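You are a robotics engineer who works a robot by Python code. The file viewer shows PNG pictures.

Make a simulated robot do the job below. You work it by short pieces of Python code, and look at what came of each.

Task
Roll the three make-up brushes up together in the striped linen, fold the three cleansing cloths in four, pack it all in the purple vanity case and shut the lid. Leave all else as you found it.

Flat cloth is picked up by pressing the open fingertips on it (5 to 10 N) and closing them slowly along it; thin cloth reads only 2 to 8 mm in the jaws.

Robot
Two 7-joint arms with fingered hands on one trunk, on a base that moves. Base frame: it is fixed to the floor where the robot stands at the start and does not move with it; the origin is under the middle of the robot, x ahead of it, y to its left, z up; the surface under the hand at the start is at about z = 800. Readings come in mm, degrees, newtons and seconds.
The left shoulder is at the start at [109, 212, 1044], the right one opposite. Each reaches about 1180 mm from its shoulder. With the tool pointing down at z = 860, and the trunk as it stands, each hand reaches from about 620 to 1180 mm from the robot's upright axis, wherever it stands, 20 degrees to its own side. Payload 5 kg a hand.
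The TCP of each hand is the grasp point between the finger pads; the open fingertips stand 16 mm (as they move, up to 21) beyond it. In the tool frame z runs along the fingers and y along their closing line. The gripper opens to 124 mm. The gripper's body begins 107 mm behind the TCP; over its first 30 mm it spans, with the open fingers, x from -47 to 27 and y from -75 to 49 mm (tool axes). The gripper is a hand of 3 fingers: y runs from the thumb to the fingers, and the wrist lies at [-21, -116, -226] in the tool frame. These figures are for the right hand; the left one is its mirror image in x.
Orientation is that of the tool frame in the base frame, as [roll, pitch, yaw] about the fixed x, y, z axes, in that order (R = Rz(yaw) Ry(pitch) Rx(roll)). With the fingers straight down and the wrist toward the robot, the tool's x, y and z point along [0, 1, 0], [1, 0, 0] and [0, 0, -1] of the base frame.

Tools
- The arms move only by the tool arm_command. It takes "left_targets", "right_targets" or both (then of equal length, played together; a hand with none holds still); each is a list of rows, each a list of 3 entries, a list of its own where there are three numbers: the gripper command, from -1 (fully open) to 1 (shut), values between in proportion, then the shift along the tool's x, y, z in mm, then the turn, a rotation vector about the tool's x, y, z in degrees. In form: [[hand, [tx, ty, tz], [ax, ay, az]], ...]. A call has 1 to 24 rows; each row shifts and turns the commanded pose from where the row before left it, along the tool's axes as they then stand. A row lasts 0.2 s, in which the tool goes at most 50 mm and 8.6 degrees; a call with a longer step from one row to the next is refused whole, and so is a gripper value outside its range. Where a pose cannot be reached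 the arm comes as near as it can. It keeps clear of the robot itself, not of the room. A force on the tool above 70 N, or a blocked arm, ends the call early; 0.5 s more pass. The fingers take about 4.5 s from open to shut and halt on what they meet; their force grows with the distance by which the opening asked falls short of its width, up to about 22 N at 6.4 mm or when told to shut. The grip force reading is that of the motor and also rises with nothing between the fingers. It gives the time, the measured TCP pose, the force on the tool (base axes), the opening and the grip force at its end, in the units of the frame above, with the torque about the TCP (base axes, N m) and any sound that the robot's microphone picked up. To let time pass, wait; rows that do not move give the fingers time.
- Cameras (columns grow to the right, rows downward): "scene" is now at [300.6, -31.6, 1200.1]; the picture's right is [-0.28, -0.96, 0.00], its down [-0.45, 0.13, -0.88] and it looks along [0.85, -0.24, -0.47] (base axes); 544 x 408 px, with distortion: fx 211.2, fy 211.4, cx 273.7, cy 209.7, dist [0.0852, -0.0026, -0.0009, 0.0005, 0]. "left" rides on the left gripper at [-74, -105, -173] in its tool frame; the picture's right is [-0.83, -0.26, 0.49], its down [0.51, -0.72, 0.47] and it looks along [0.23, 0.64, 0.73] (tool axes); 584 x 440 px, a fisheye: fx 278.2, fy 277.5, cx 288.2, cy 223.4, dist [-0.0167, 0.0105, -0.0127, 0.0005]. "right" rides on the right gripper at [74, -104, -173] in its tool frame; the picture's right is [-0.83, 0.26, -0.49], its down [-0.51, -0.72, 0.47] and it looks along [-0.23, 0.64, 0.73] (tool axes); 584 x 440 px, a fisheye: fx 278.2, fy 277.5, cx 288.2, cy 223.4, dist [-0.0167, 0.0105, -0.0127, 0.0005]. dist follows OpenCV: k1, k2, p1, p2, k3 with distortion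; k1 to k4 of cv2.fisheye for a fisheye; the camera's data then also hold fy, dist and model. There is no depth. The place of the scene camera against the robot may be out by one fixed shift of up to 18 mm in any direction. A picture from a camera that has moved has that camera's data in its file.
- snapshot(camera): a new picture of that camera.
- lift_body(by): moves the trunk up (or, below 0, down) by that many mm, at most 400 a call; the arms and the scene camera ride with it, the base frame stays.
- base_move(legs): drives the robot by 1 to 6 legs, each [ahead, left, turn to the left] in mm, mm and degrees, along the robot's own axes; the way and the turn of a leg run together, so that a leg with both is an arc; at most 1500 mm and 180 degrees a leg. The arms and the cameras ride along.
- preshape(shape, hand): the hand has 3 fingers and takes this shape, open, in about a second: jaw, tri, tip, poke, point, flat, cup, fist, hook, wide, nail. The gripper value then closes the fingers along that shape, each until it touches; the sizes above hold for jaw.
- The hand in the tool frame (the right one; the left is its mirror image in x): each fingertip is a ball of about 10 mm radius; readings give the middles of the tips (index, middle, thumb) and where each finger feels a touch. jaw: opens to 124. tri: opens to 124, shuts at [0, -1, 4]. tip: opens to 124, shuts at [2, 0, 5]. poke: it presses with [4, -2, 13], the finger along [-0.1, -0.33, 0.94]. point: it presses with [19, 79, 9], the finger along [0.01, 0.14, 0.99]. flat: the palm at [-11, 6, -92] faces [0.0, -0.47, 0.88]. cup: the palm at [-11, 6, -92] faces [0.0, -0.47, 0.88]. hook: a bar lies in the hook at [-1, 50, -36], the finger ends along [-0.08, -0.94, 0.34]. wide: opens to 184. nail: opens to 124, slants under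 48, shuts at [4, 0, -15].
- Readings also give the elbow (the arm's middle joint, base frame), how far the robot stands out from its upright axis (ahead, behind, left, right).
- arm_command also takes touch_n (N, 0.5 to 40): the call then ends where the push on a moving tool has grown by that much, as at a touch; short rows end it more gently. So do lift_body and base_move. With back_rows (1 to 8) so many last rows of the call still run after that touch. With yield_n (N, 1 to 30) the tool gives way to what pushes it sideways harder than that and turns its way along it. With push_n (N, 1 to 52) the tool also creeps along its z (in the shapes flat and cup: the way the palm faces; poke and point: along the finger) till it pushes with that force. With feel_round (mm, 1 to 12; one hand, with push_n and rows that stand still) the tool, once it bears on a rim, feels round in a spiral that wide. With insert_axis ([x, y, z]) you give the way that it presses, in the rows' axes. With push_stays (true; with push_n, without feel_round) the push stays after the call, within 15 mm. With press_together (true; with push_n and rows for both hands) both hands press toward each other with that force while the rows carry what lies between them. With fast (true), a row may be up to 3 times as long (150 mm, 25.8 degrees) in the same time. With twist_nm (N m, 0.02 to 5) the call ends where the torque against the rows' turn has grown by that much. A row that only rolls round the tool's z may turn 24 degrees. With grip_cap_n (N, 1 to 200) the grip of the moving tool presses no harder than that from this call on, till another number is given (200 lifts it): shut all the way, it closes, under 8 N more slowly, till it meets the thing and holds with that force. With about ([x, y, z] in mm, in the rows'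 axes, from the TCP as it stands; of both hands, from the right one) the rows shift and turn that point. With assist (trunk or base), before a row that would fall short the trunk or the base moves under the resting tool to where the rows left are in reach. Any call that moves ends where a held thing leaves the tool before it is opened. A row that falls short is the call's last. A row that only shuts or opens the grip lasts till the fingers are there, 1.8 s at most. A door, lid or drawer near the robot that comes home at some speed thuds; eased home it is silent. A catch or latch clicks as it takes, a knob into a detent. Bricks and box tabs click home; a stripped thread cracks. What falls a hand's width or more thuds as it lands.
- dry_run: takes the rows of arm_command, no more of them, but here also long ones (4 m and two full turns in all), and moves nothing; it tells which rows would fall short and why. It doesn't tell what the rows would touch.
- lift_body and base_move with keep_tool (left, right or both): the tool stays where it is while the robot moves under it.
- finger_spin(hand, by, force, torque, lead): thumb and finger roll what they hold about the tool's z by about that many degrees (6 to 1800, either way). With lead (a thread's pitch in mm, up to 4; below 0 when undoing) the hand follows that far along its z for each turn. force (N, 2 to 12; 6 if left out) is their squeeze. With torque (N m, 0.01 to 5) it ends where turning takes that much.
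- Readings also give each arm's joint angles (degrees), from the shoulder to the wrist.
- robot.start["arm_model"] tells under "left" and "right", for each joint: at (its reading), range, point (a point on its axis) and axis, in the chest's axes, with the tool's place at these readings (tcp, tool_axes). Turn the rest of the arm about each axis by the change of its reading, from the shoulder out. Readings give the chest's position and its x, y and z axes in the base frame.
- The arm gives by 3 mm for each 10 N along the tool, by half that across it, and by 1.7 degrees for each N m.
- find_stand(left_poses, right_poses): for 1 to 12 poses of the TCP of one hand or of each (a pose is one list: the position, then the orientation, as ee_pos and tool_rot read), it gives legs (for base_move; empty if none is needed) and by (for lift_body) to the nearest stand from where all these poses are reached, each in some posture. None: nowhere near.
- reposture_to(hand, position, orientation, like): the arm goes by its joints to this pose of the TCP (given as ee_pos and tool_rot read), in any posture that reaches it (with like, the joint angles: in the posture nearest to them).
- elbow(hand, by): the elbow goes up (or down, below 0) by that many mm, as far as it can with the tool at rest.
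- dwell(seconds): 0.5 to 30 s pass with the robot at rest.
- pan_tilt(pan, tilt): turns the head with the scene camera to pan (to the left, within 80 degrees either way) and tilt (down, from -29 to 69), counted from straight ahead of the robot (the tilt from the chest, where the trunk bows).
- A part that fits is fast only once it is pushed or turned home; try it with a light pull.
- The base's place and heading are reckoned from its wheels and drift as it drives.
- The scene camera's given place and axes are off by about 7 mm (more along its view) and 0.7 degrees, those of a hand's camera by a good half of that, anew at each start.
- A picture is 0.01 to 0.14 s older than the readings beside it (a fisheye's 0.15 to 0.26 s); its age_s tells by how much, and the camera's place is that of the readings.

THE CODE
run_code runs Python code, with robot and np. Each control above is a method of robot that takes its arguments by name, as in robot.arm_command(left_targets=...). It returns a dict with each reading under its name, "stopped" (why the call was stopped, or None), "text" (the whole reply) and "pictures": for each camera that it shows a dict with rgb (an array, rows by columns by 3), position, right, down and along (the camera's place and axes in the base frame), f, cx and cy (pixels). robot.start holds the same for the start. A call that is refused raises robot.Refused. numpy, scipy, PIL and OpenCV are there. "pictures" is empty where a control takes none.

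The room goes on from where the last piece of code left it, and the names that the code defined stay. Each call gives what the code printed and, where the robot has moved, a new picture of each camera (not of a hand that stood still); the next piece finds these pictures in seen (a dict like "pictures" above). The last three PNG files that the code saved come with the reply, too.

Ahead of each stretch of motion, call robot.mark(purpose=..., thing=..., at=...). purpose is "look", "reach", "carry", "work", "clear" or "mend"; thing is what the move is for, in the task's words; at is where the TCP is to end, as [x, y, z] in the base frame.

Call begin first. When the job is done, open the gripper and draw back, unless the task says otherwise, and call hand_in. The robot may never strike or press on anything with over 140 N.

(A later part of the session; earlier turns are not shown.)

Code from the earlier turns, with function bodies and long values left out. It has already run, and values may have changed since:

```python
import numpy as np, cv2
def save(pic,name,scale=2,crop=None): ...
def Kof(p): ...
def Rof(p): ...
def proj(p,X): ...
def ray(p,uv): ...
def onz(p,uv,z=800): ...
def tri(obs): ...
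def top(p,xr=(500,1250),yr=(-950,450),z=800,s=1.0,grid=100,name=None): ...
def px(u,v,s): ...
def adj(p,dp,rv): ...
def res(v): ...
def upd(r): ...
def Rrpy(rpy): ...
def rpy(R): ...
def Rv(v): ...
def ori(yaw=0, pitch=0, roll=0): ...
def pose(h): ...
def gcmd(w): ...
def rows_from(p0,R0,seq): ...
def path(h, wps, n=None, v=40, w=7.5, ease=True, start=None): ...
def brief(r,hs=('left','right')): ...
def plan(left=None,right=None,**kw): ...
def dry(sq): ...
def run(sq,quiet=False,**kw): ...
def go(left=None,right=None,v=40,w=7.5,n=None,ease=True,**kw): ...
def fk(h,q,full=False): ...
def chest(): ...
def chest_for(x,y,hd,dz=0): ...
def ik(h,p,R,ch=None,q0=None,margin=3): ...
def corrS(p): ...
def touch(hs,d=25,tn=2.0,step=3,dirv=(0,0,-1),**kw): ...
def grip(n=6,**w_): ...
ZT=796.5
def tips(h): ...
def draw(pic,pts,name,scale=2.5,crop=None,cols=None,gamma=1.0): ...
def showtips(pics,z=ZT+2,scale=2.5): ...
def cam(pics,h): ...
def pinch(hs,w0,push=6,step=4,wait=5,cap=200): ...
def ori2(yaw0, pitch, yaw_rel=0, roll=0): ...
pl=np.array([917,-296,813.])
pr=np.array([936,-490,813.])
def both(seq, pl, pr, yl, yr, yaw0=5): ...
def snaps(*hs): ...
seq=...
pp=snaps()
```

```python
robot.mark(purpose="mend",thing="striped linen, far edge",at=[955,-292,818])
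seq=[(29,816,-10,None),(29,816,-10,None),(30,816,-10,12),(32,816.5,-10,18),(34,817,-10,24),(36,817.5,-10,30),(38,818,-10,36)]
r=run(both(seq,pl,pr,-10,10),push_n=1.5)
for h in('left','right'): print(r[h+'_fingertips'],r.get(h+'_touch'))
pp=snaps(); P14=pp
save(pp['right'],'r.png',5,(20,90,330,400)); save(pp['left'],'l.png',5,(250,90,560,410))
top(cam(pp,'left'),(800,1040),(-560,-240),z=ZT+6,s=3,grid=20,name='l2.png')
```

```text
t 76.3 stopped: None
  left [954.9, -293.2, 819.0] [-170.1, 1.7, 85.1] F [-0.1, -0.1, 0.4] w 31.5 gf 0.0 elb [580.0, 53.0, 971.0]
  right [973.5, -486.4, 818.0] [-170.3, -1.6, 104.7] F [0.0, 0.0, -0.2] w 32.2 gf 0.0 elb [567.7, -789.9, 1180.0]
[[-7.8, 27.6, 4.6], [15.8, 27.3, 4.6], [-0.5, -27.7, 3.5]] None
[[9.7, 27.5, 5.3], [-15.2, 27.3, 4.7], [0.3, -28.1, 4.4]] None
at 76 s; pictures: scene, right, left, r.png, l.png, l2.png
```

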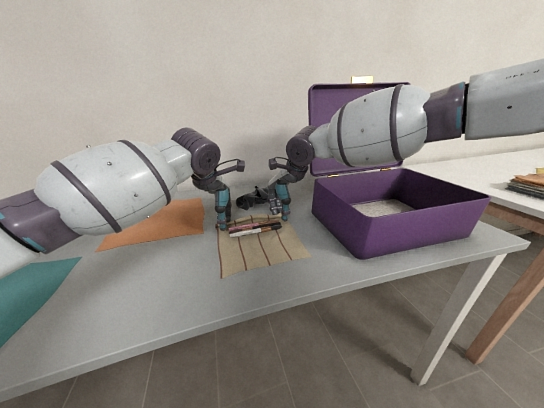

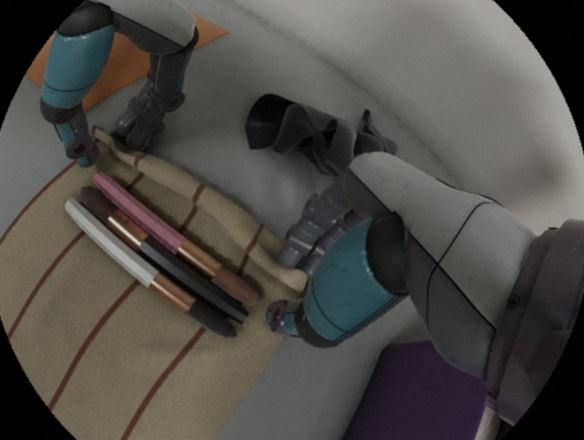

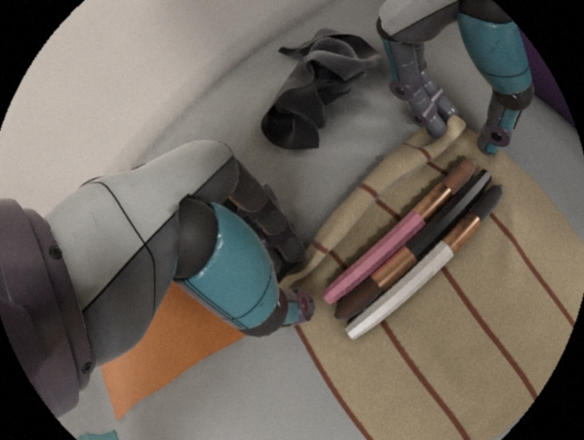

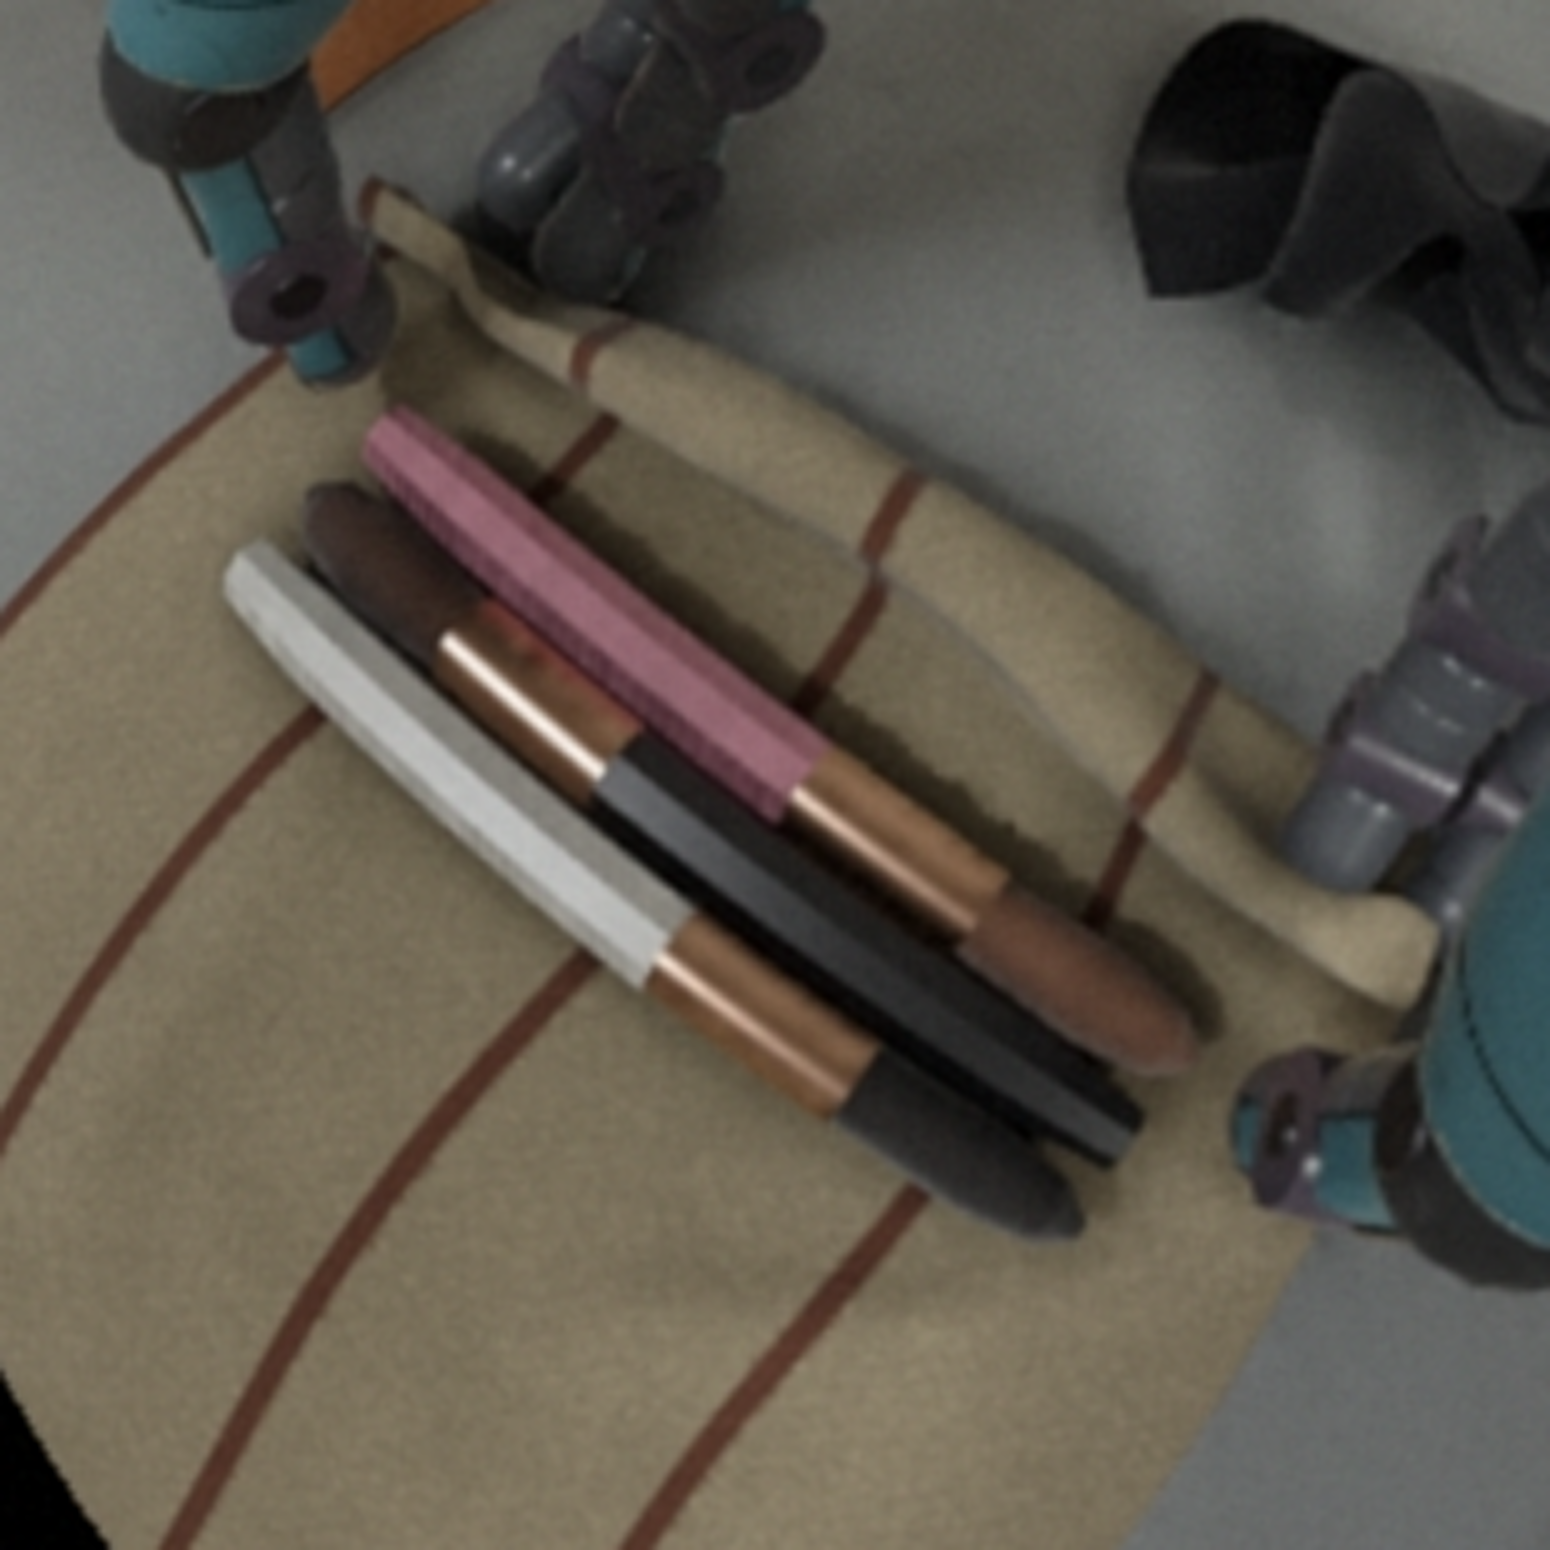

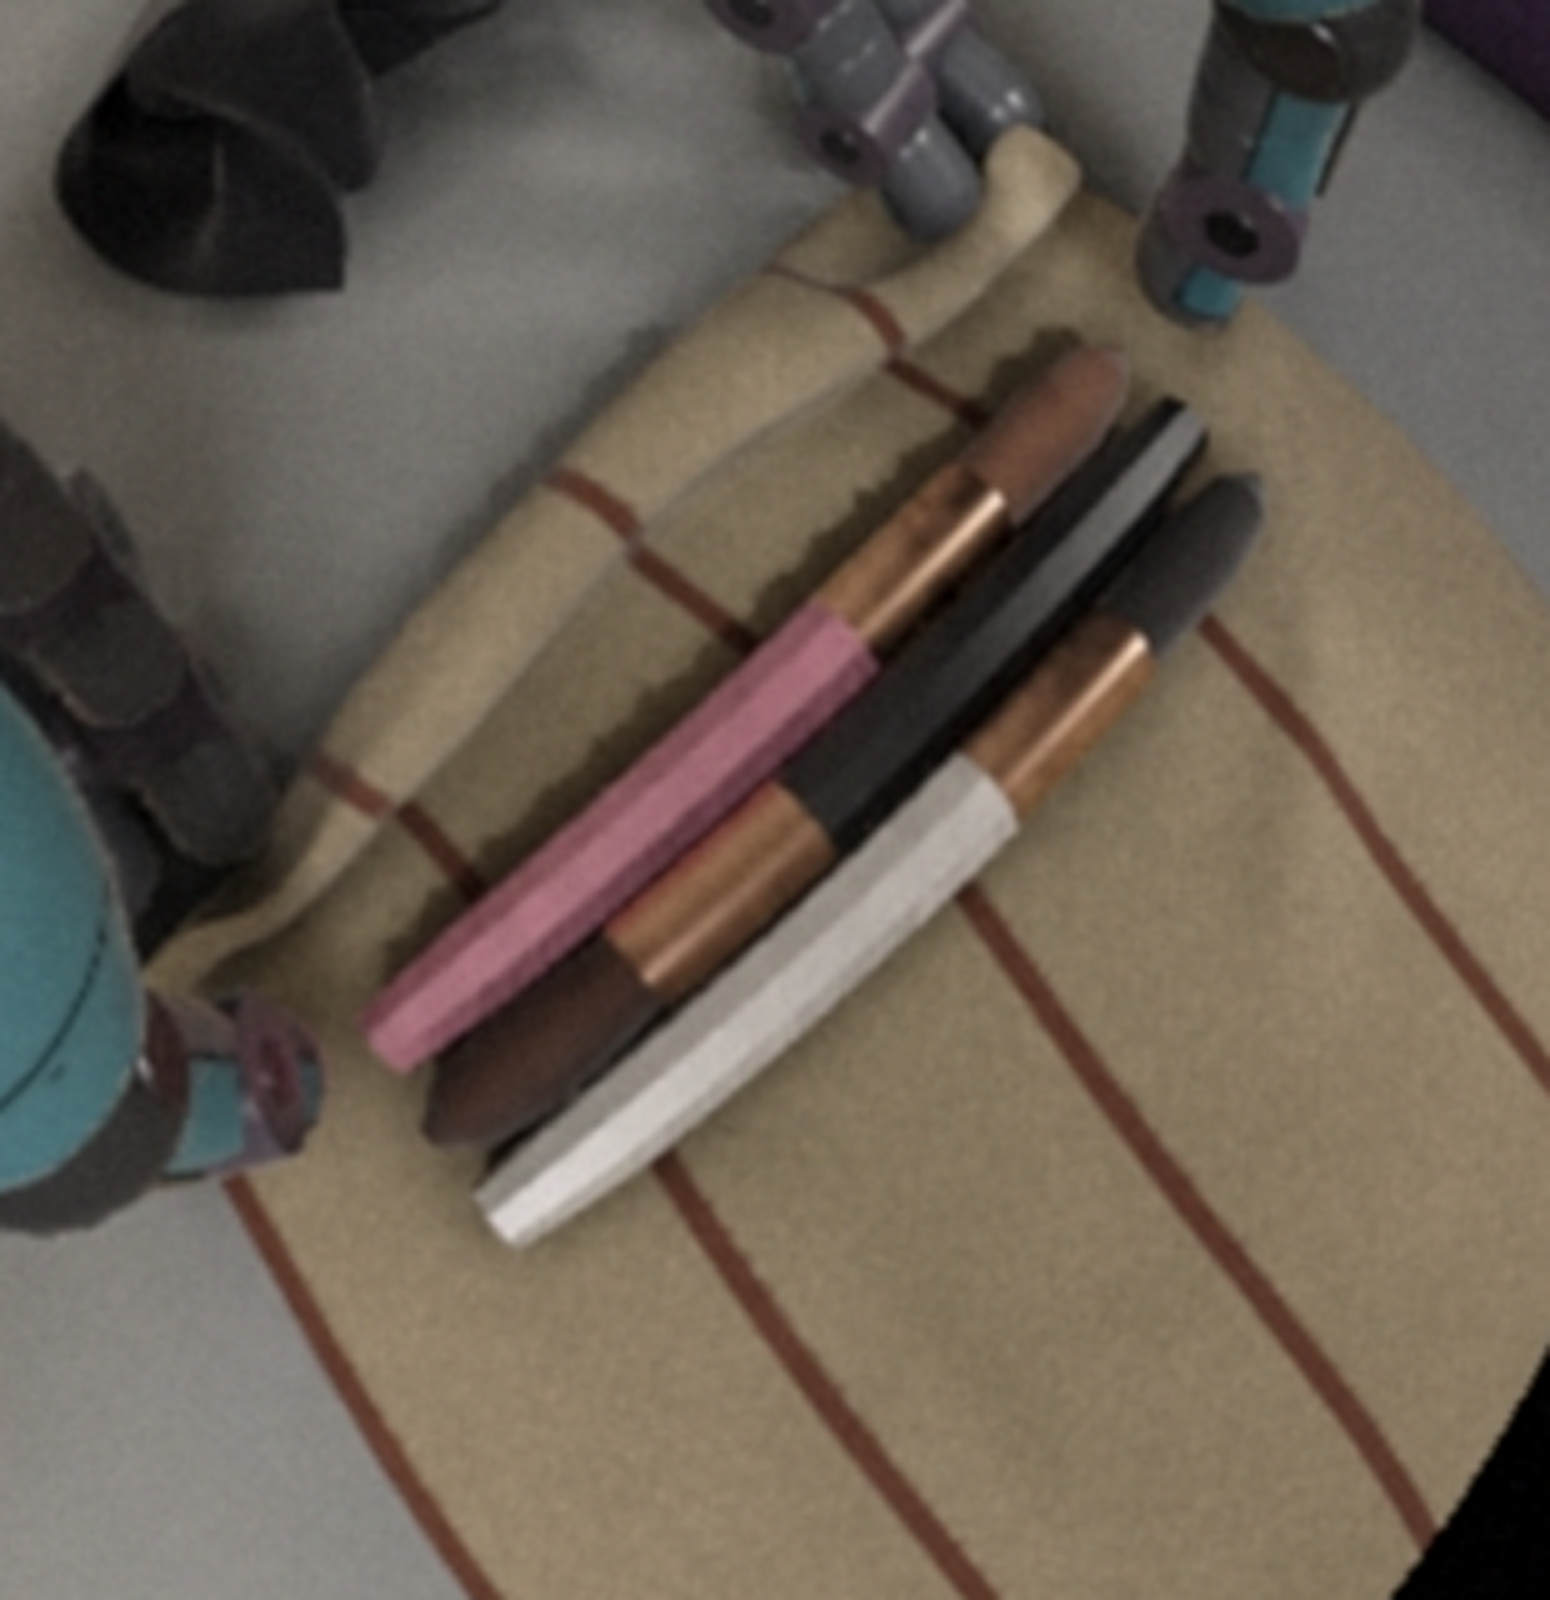

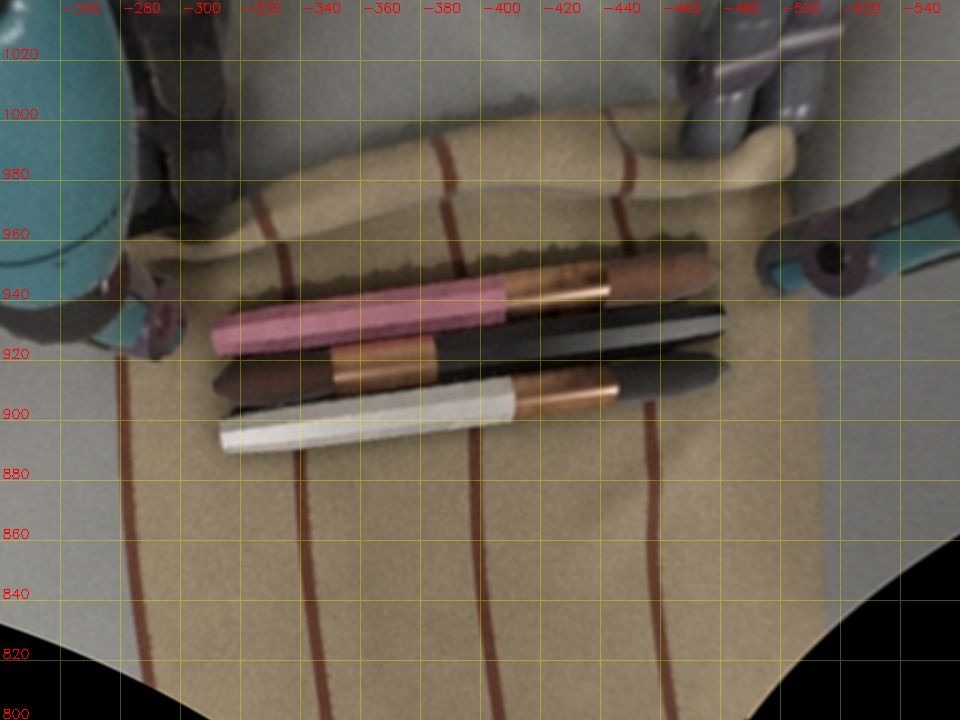

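```python
robot.mark(purpose="reach",thing="striped linen, far edge",at=[975,-298,850])
sq=plan(left=[([957,-293,845],ori2(5,-6,-14),gcmd(40)),([972,-296,858],ori(-85))],right=[([975,-486,845],ori2(5,-6,14),gcmd(40)),([992,-480,858],ori(95))])
print(len(sq['left'])); dry(sq)
for h in('left','right'):
    q,e,a,pts=ik(h,sq[h][-1][0],sq[h][-1][1]); print(h,q,e,a,pts[3],pts[5])
```

```text
13
every row is in reach
left fingertips at the last pose, as now bent (base frame): [[967.0, -323.0, 852.0], [991.0, -321.0, 852.0], [970.0, -268.0, 853.0]]
right fingertips at the last pose, as now bent (base frame): [[981.0, -454.0, 853.0], [1006.0, -452.0, 853.0], [995.0, -508.0, 854.0]]
left [114.6  12.5 -52.3  56.1  88.2 -87.4 -52.2] 0.0024488711881179718 0.0017386915355865043 [596.3  -5.5 954.7] [ 983.1 -178.8 1083.4]
right [-49.1 144.   90.   57.1 125.7 -78.6 -71.4] 1.6689096637474272 0.8232088484806468 [ 607.  -758.9 1063.5] [1018.4 -595.5 1083.1]
at 76 s; pictures: scene
```

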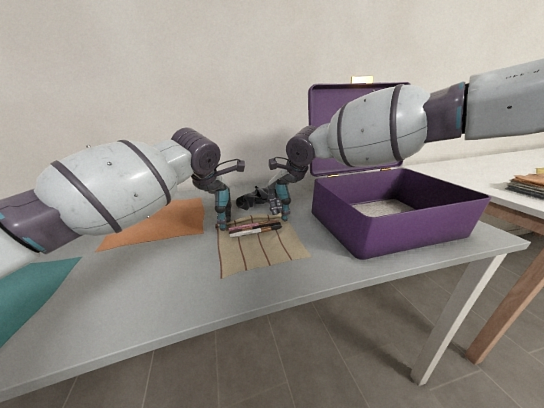

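```python
def side(h,yaw0=5,lean=20,rel=90):
    # closing line along the work's cross axis, thumb outside; fingers lean forward by 'lean'
    s=-1 if h=='left' else 1
    return ori2(yaw0,lean,s*rel)@Rv([-2*lean/20,0,0])
for h in('left','right'):
    R=side(h); T=np.array([[8.5 if h=='right' else -8.5,30,5],[-15.5 if h=='right' else 15.5,30,5],[0,-30,3.5]])@R.T; print(h,T)
sq=plan(left=[([957,-293,845],ori2(5,-4,-14),gcmd(40)),([968,-296,858],side('left'))],right=[([975,-486,845],ori2(5,-4,14),gcmd(40)),([988,-480,858],side('right'))])
print(len(sq['left'])); dry(sq)
for h in('left','right'):
    q,e,a,pts=ik(h,sq[h][-1][0],sq[h][-1][1]); print(h,q,e,a,pts[3],pts[5])
print(np.array([p+R@[-21,-116,-226] for p,R,g in sq['right']]))
```

```text
left [[ -4.  -30.6  -6.6]
 [ 18.5 -28.7   1.6]
 [ -1.1  29.9  -4.3]]
right [[ -9.2  29.5  -6.6]
 [ 13.2  31.4   1.6]
 [  4.2 -29.6  -4.3]]
13
every row is in reach
left fingertips at the last pose, as now bent (base frame): [[965.0, -323.0, 851.0], [987.0, -321.0, 859.0], [967.0, -268.0, 852.0]]
right fingertips at the last pose, as now bent (base frame): [[979.0, -453.0, 851.0], [1002.0, -451.0, 860.0], [993.0, -507.0, 853.0]]
left [111.2  22.4 -57.2  77.1  82.8 -70.2 -51.2] 0.0015600502088558253 0.0016726758370461748 [563.8  70.5 930.2] [ 901.8 -177.7 1073.2]
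right [-47.9 133.7  87.2  76.3 121.8 -57.5 -75.6] 0.0020235646760196203 0.002329403366249601 [ 561.4 -832.4 1066.8] [ 943.4 -608.  1073.2]
[[ 896.  -537.9 1073.9]
 [ 888.2 -546.7 1078.2]
 [ 889.3 -554.5 1078.4]
 [ 891.4 -562.2 1078.2]
 [ 894.6 -569.8 1077.8]
 [ 898.9 -577.1 1077.2]
 [ 904.1 -583.9 1076.5]
 [ 910.1 -590.3 1075.8]
 [ 917.1 -595.9 1075.1]
 [ 924.7 -600.8 1074.5]
 [ 932.9 -604.8 1074. ]
 [ 939.3 -607.2 1073.7]
 [ 942.9 -608.2 1073.6]]
at 76 s; pictures: scene
```

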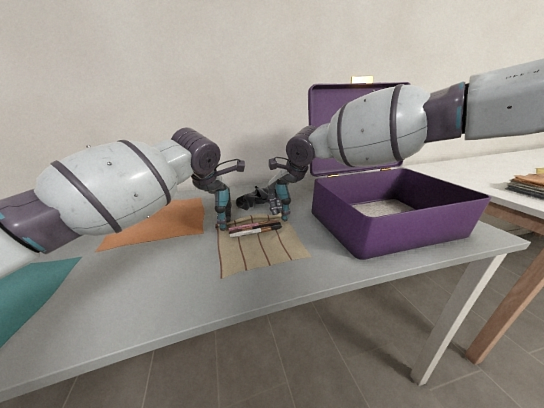

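```python
r=run(sq); print(r['left_joint angles'],r['right_joint angles'])
pp=snaps(); P15=pp
top(cam(pp,'left'),(820,1060),(-560,-240),z=ZT+2,s=3,grid=20,name='l2.png')
top(cam(pp,'right'),(820,1060),(-560,-240),z=ZT+2,s=3,grid=20,name='r2.png')
```

```text
t 79.5 stopped: None
  left [968.6, -296.6, 856.8] [178.1, -20.2, 4.8] F [-0.1, 0.0, -0.1] w 38.7 gf 0.0 elb [564.0, 87.0, 963.1]
  right [988.2, -480.8, 857.9] [177.8, 20.0, -175.0] F [0.5, 0.2, -0.2] w 39.0 gf 0.1 elb [560.8, -832.0, 1082.9]
[116.0, 24.7, -65.9, 77.2, 88.8, -64.8, -50.8] [-44.6, 133.8, 81.8, 76.1, 126.0, -55.6, -77.5]
at 80 s; pictures: scene, right, left, l2.png, r2.png
```

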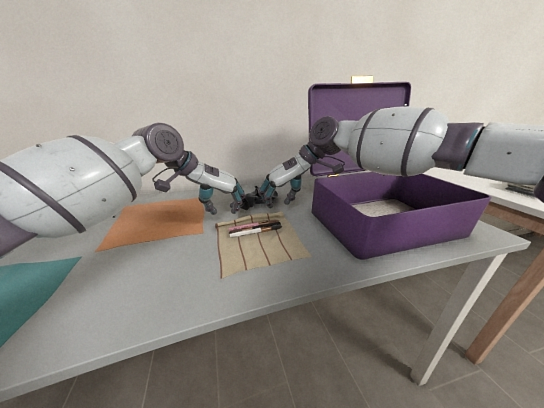

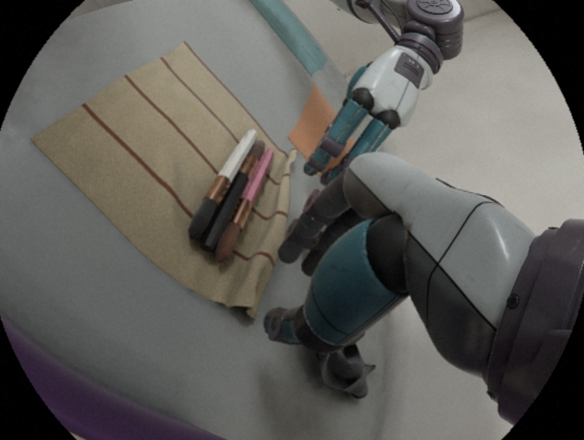

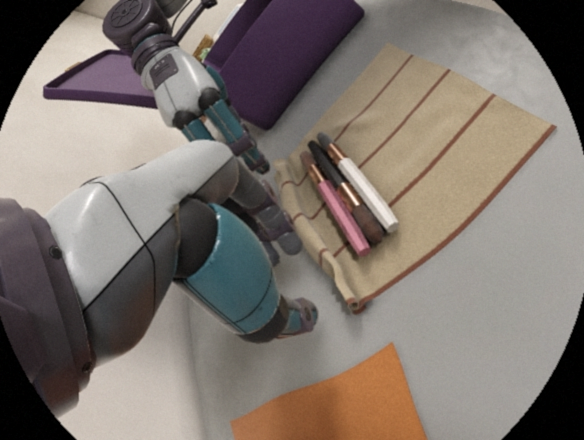

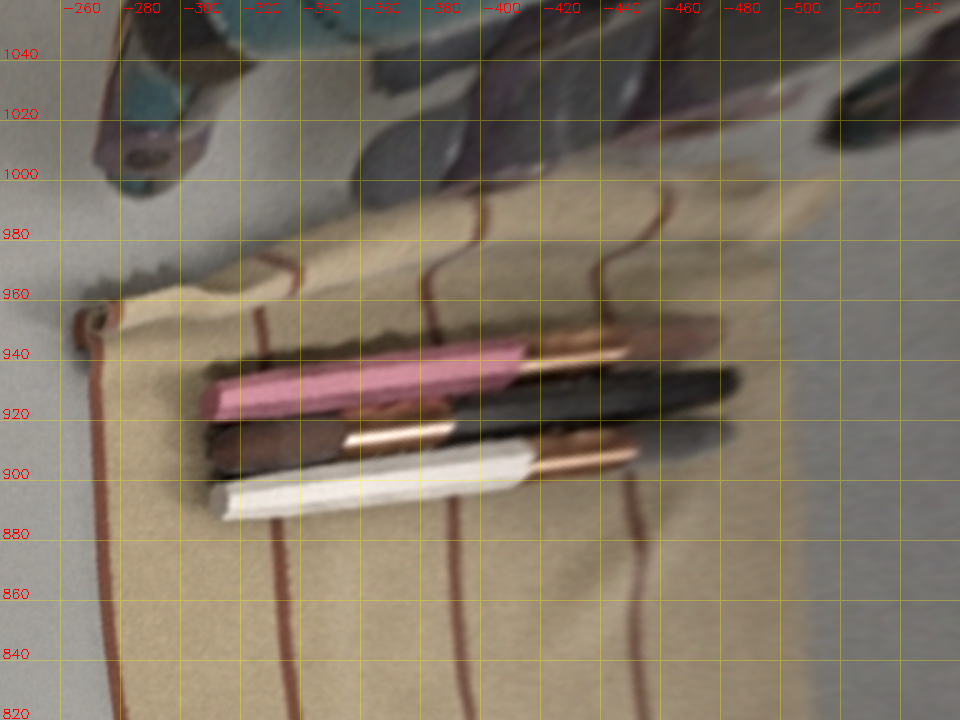

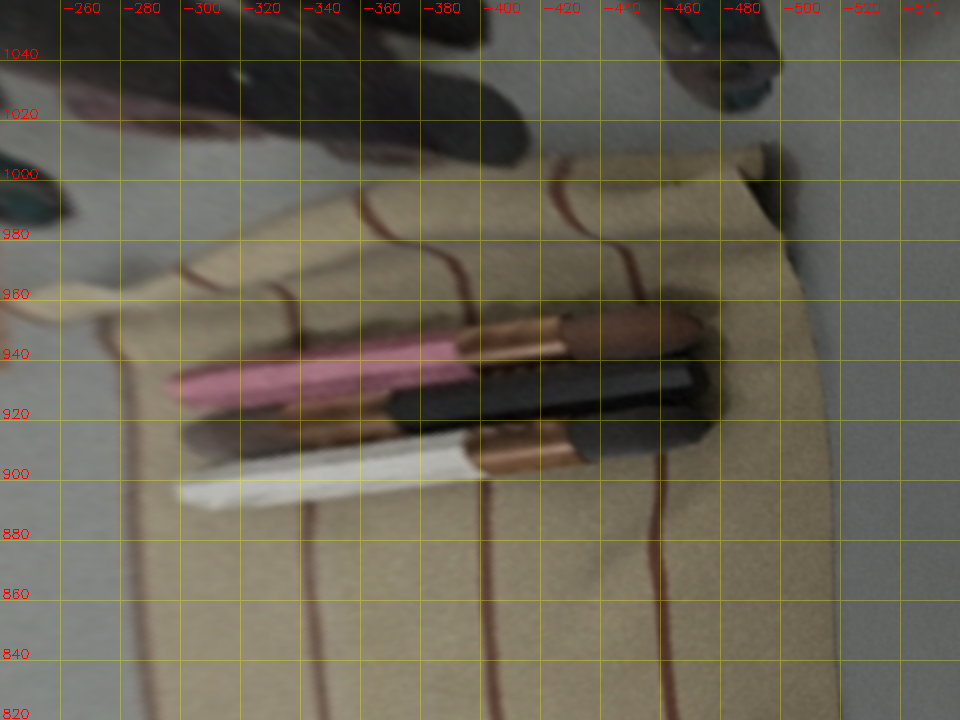

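```python
save(pp['right'],'r.png',7,(170,120,330,340)); save(pp['left'],'l.png',7,(260,130,420,330)); save(pp['scene'],'s.png',10,(195,185,315,250))
```

```text
at 80 s; pictures: r.png, l.png, s.png
```

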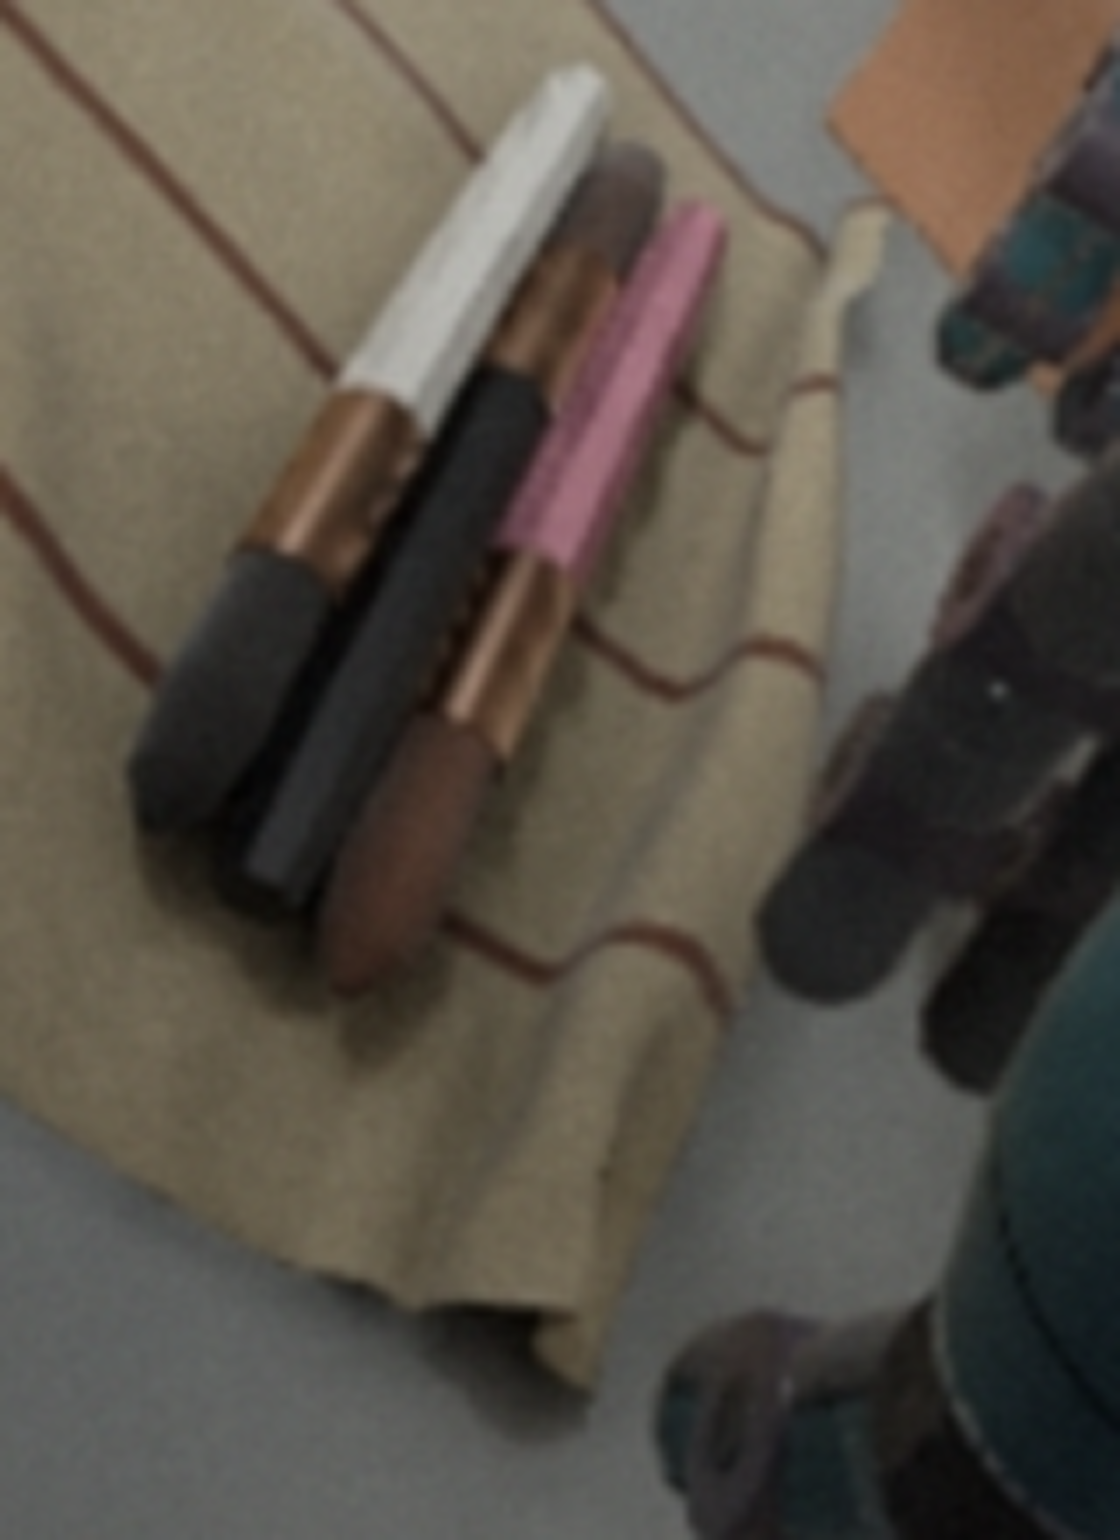

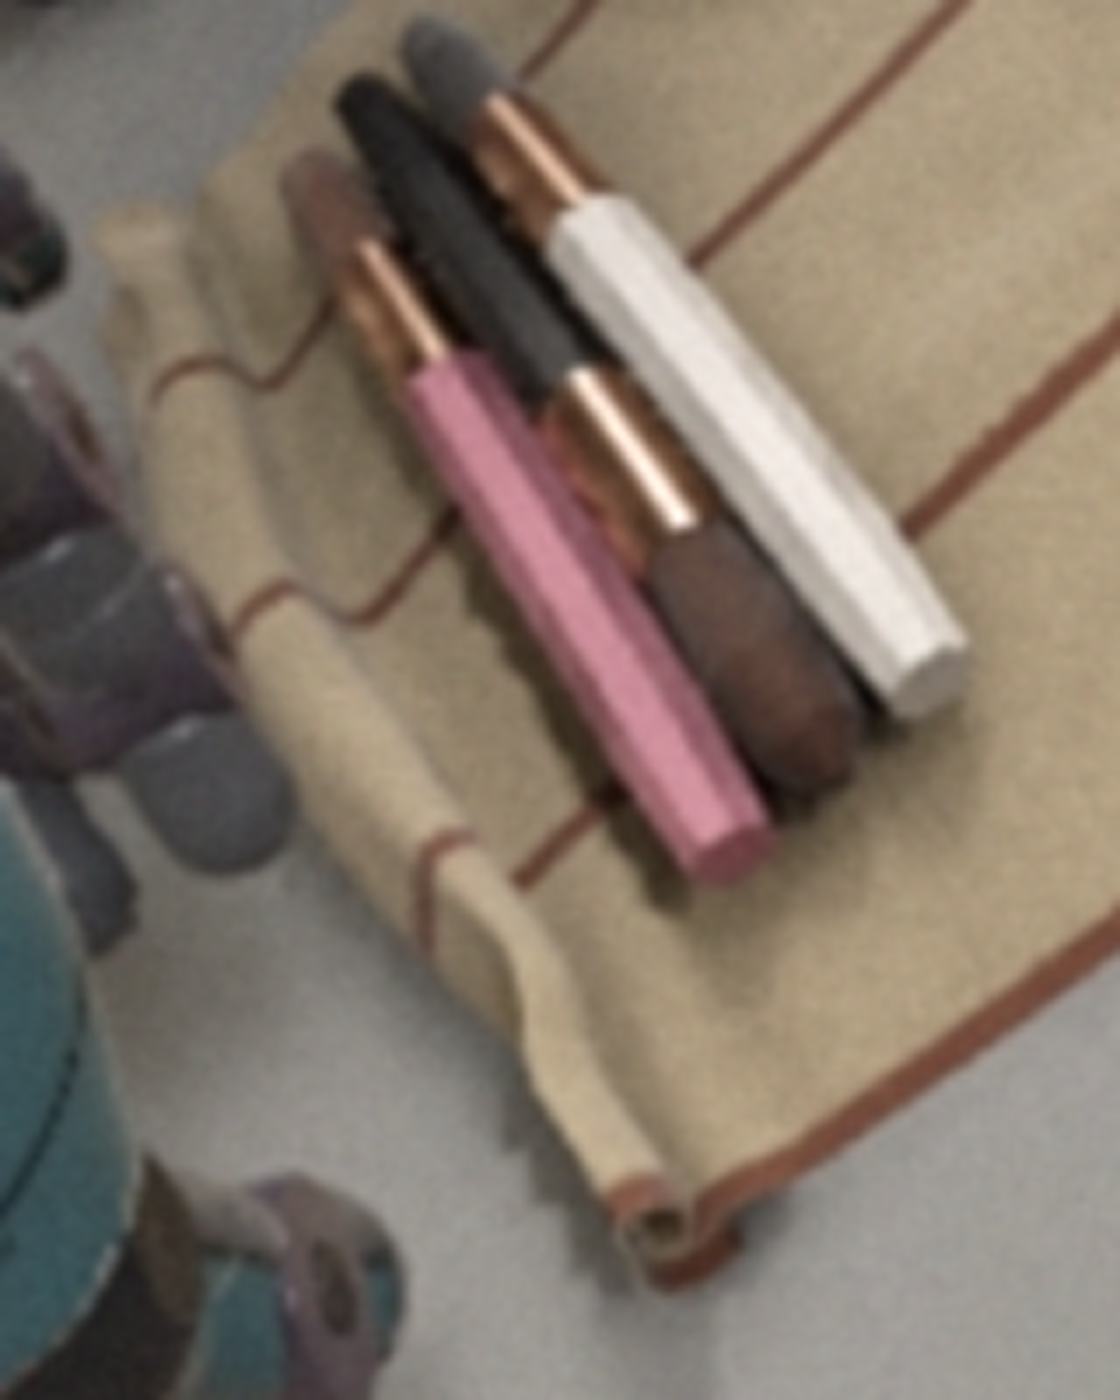

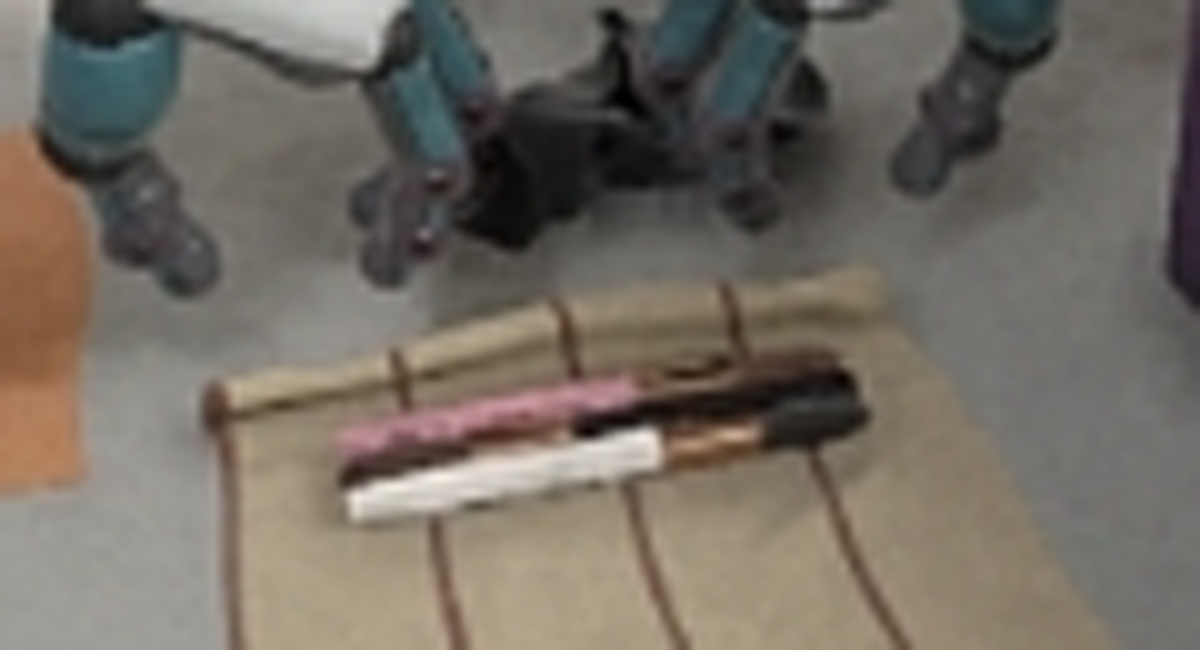

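```python
Lc_,Rc_=cam(pp,'left'),cam(pp,'right')
def lp_(u,v): return (260+(u+.5)/7-.5,130+(v+.5)/7-.5)
def rp_(u,v): return (170+(u+.5)/7-.5,120+(v+.5)/7-.5)
print('s2 end (L)',onz(Lc_,lp_(428,955),798.5)); print('s3 end (L)',onz(Lc_,lp_(236,640),798.5),'(R)',onz(Rc_,rp_(822,680),798.5))
print('s4 end (L)',onz(Lc_,lp_(152,405),798.5),'(R)',onz(Rc_,rp_(730,1015),798.5)); print('R corner',onz(Rc_,rp_(592,1392),798.5))
print('L foot',onz(Lc_,lp_(515,1040),798.5),onz(Lc_,lp_(665,1288),798.5),'L corner',onz(Lc_,lp_(740,1235),798.5))
print('valley s3',onz(Lc_,lp_(365,618),798.5),onz(Rc_,rp_(680,692),798.5),'valley s4',onz(Lc_,lp_(268,385),798.5),onz(Rc_,rp_(550,975),798.5))
print('top s3',tri([(Lc_,lp_(285,588)),(Rc_,rp_(765,648))]),'top s4',tri([(Lc_,lp_(205,363)),(Rc_,rp_(640,932))]),'top s2',tri([(Lc_,lp_(455,838)),(Rc_,rp_(812,383))]))
print('near corners',onz(Lc_,(556,127),798.5),onz(Rc_,(186,41),798.5),'|',onz(Lc_,(388,43),798.5),onz(Rc_,(31,141),798.5))
```

```text
s2 end (L) [[ 974.9 -325.4  798.5]]
s3 end (L) [[ 993.4 -397.8  798.5]] (R) [[ 996.8 -360.4  798.5]]
s4 end (L) [[ 998.1 -459.9  798.5]] (R) [[1007.6 -428.3  798.5]]
R corner [[1012.1 -493.2  798.5]]
L foot [[ 965.4 -306.3  798.5]] [[ 955.4 -265.6  798.5]] L corner [[ 943.3 -266.8  798.5]]
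valley s3 [[ 967.5 -382.   798.5]] [[ 973.8 -389.6  798.5]] valley s4 [[ 971.3 -439.3  798.5]] [[ 977.2 -447.5  798.5]]
top s3 (array([ 972.8, -385.4,  812.6]), [2.4, 2.4]) top s4 (array([ 976.7, -442.1,  810.8]), [2.5, 2.5]) top s2 (array([ 957.3, -329. ,  812.3]), [1.9, 1.9])
near corners [[ 735.2 -285.   798.5]] [[ 741.6 -290.3  798.5]] | [[ 766.8 -517.2  798.5]] [[ 772.5 -527.8  798.5]]
at 80 s; pictures: none, as the robot has not moved
```

```python
def onplane(p,uv,X0,n):
    d=ray(p,uv); t=((np.array(X0)-p['position'])@n)/(d@n); return p['position']+d*t[:,None]
Wn=np.array([-np.sin(np.radians(8)),np.cos(np.radians(8)),0])
def prof(c,pts):
    X0=onz(c,pts[0],798.5)[0]; print(onplane(c,pts,X0,Wn))
print('R s4');prof(Rc_,[rp_(*a) for a in[(450,918),(550,975),(610,938),(660,935),(700,960),(730,1015)]])
print('R s3');prof(Rc_,[rp_(*a) for a in[(585,625),(680,692),(745,652),(785,652),(822,680)]])
print('R edge');prof(Rc_,[rp_(*a) for a in[(150,1185),(270,1265),(350,1278),(415,1308),(480,1303),(572,1313),(535,1345),(592,1392)]])
print('L s2');prof(Lc_,[lp_(*a) for a in[(600,808),(520,882),(472,838),(440,845),(425,890),(428,955)]])
print('L s3');prof(Lc_,[lp_(*a) for a in[(450,520),(365,618),(300,590),(270,598),(236,640)]])
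print('L s4');prof(Lc_,[lp_(*a) for a in[(330,310),(268,385),(215,363),(175,375),(152,405)]])
print('L edge');prof(Lc_,[lp_(*a) for a in[(900,1075),(760,1175),(700,1215),(680,1235),(660,1185),(620,1200),(625,1250),(665,1285),(740,1240)]])
```

```text
R s4
[[ 959.7 -452.9  798.5]
 [ 974.9 -450.7  802.6]
 [ 971.9 -451.1  817.5]
 [ 974.1 -450.8  824.6]
 [ 980.4 -450.   825.9]
 [ 991.7 -448.4  821. ]]
R s3
[[ 954.  -395.9  798.5]
 [ 971.9 -393.4  802. ]
 [ 970.  -393.6  817.4]
 [ 972.8 -393.2  823. ]
 [ 980.  -392.2  824.2]]
R edge
[[ 944.  -511.2  798.5]
 [ 962.3 -508.7  798. ]
 [ 967.2 -508.   808. ]
 [ 975.1 -506.9  810.8]
 [ 975.8 -506.8  822. ]
 [ 980.3 -506.1  832.8]
 [ 986.1 -505.3  820.2]
 [ 998.4 -503.6  817.2]]
L s2
[[ 941.2 -327.8  798.5]
 [ 956.3 -325.7  799.1]
 [ 952.1 -326.2  812.9]
 [ 954.8 -325.9  816.5]
 [ 962.3 -324.8  812.1]
 [ 972.7 -323.4  801.5]]
L s3
[[ 947.1 -385.4  798.5]
 [ 967.8 -382.5  798. ]
 [ 967.8 -382.5  811.7]
 [ 971.  -382.1  815.2]
 [ 979.9 -380.8  814.8]]
L s4
[[ 954.  -441.8  798.5]
 [ 971.3 -439.4  798.5]
 [ 972.  -439.3  810.1]
 [ 977.2 -438.5  815. ]
 [ 984.  -437.6  814.8]]
L edge
[[ 916.8 -273.5  798.5]
 [ 936.3 -270.8  801.8]
 [ 944.5 -269.7  803.5]
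 [ 948.5 -269.1  802.6]
 [ 940.5 -270.2  816.3]
 [ 943.9 -269.7  819.7]
 [ 952.4 -268.5  808.8]
 [ 958.4 -267.7  793.6]
 [ 948.1 -269.1  790.4]]
at 80 s; pictures: none, as the robot has not moved
```

```python
robot.mark(purpose="mend",thing="striped linen, far edge",at=[993,-302,815])
RL=side('left',rel=82); RR=side('right',rel=84)
go(left=[([971,-304,838],RL),([971,-304,819],None)],right=[([1003,-467,840],RR),([1003,-467,819],None)],v=12,quiet=True)
r=touch(['left','right'],d=8,step=2,tn=2.5)
pp=snaps(); P16=pp
save(pp['right'],'r.png',5,(130,100,380,380)); save(pp['left'],'l.png',5,(220,100,470,380))
```

```text
t 82.6 stopped: stopped in row 4 (right hand): the force on the tool changed by as much as was asked; the commanded pose now lies on the row's line, as far along as the tool got
  left [970.6, -303.6, 815.6] [175.1, -19.9, 13.6] F [-0.1, 0.1, -0.3] w 38.7 gf 0.1 elb [554.0, 93.0, 934.9]
  right [1003.3, -466.6, 815.2] [176.3, 20.0, 178.8] F [0.5, -0.4, 0.4] w 39.3 gf 0.0 elb [568.0, -823.0, 1067.2]
at 83 s; pictures: scene, right, left, r.png, l.png
```

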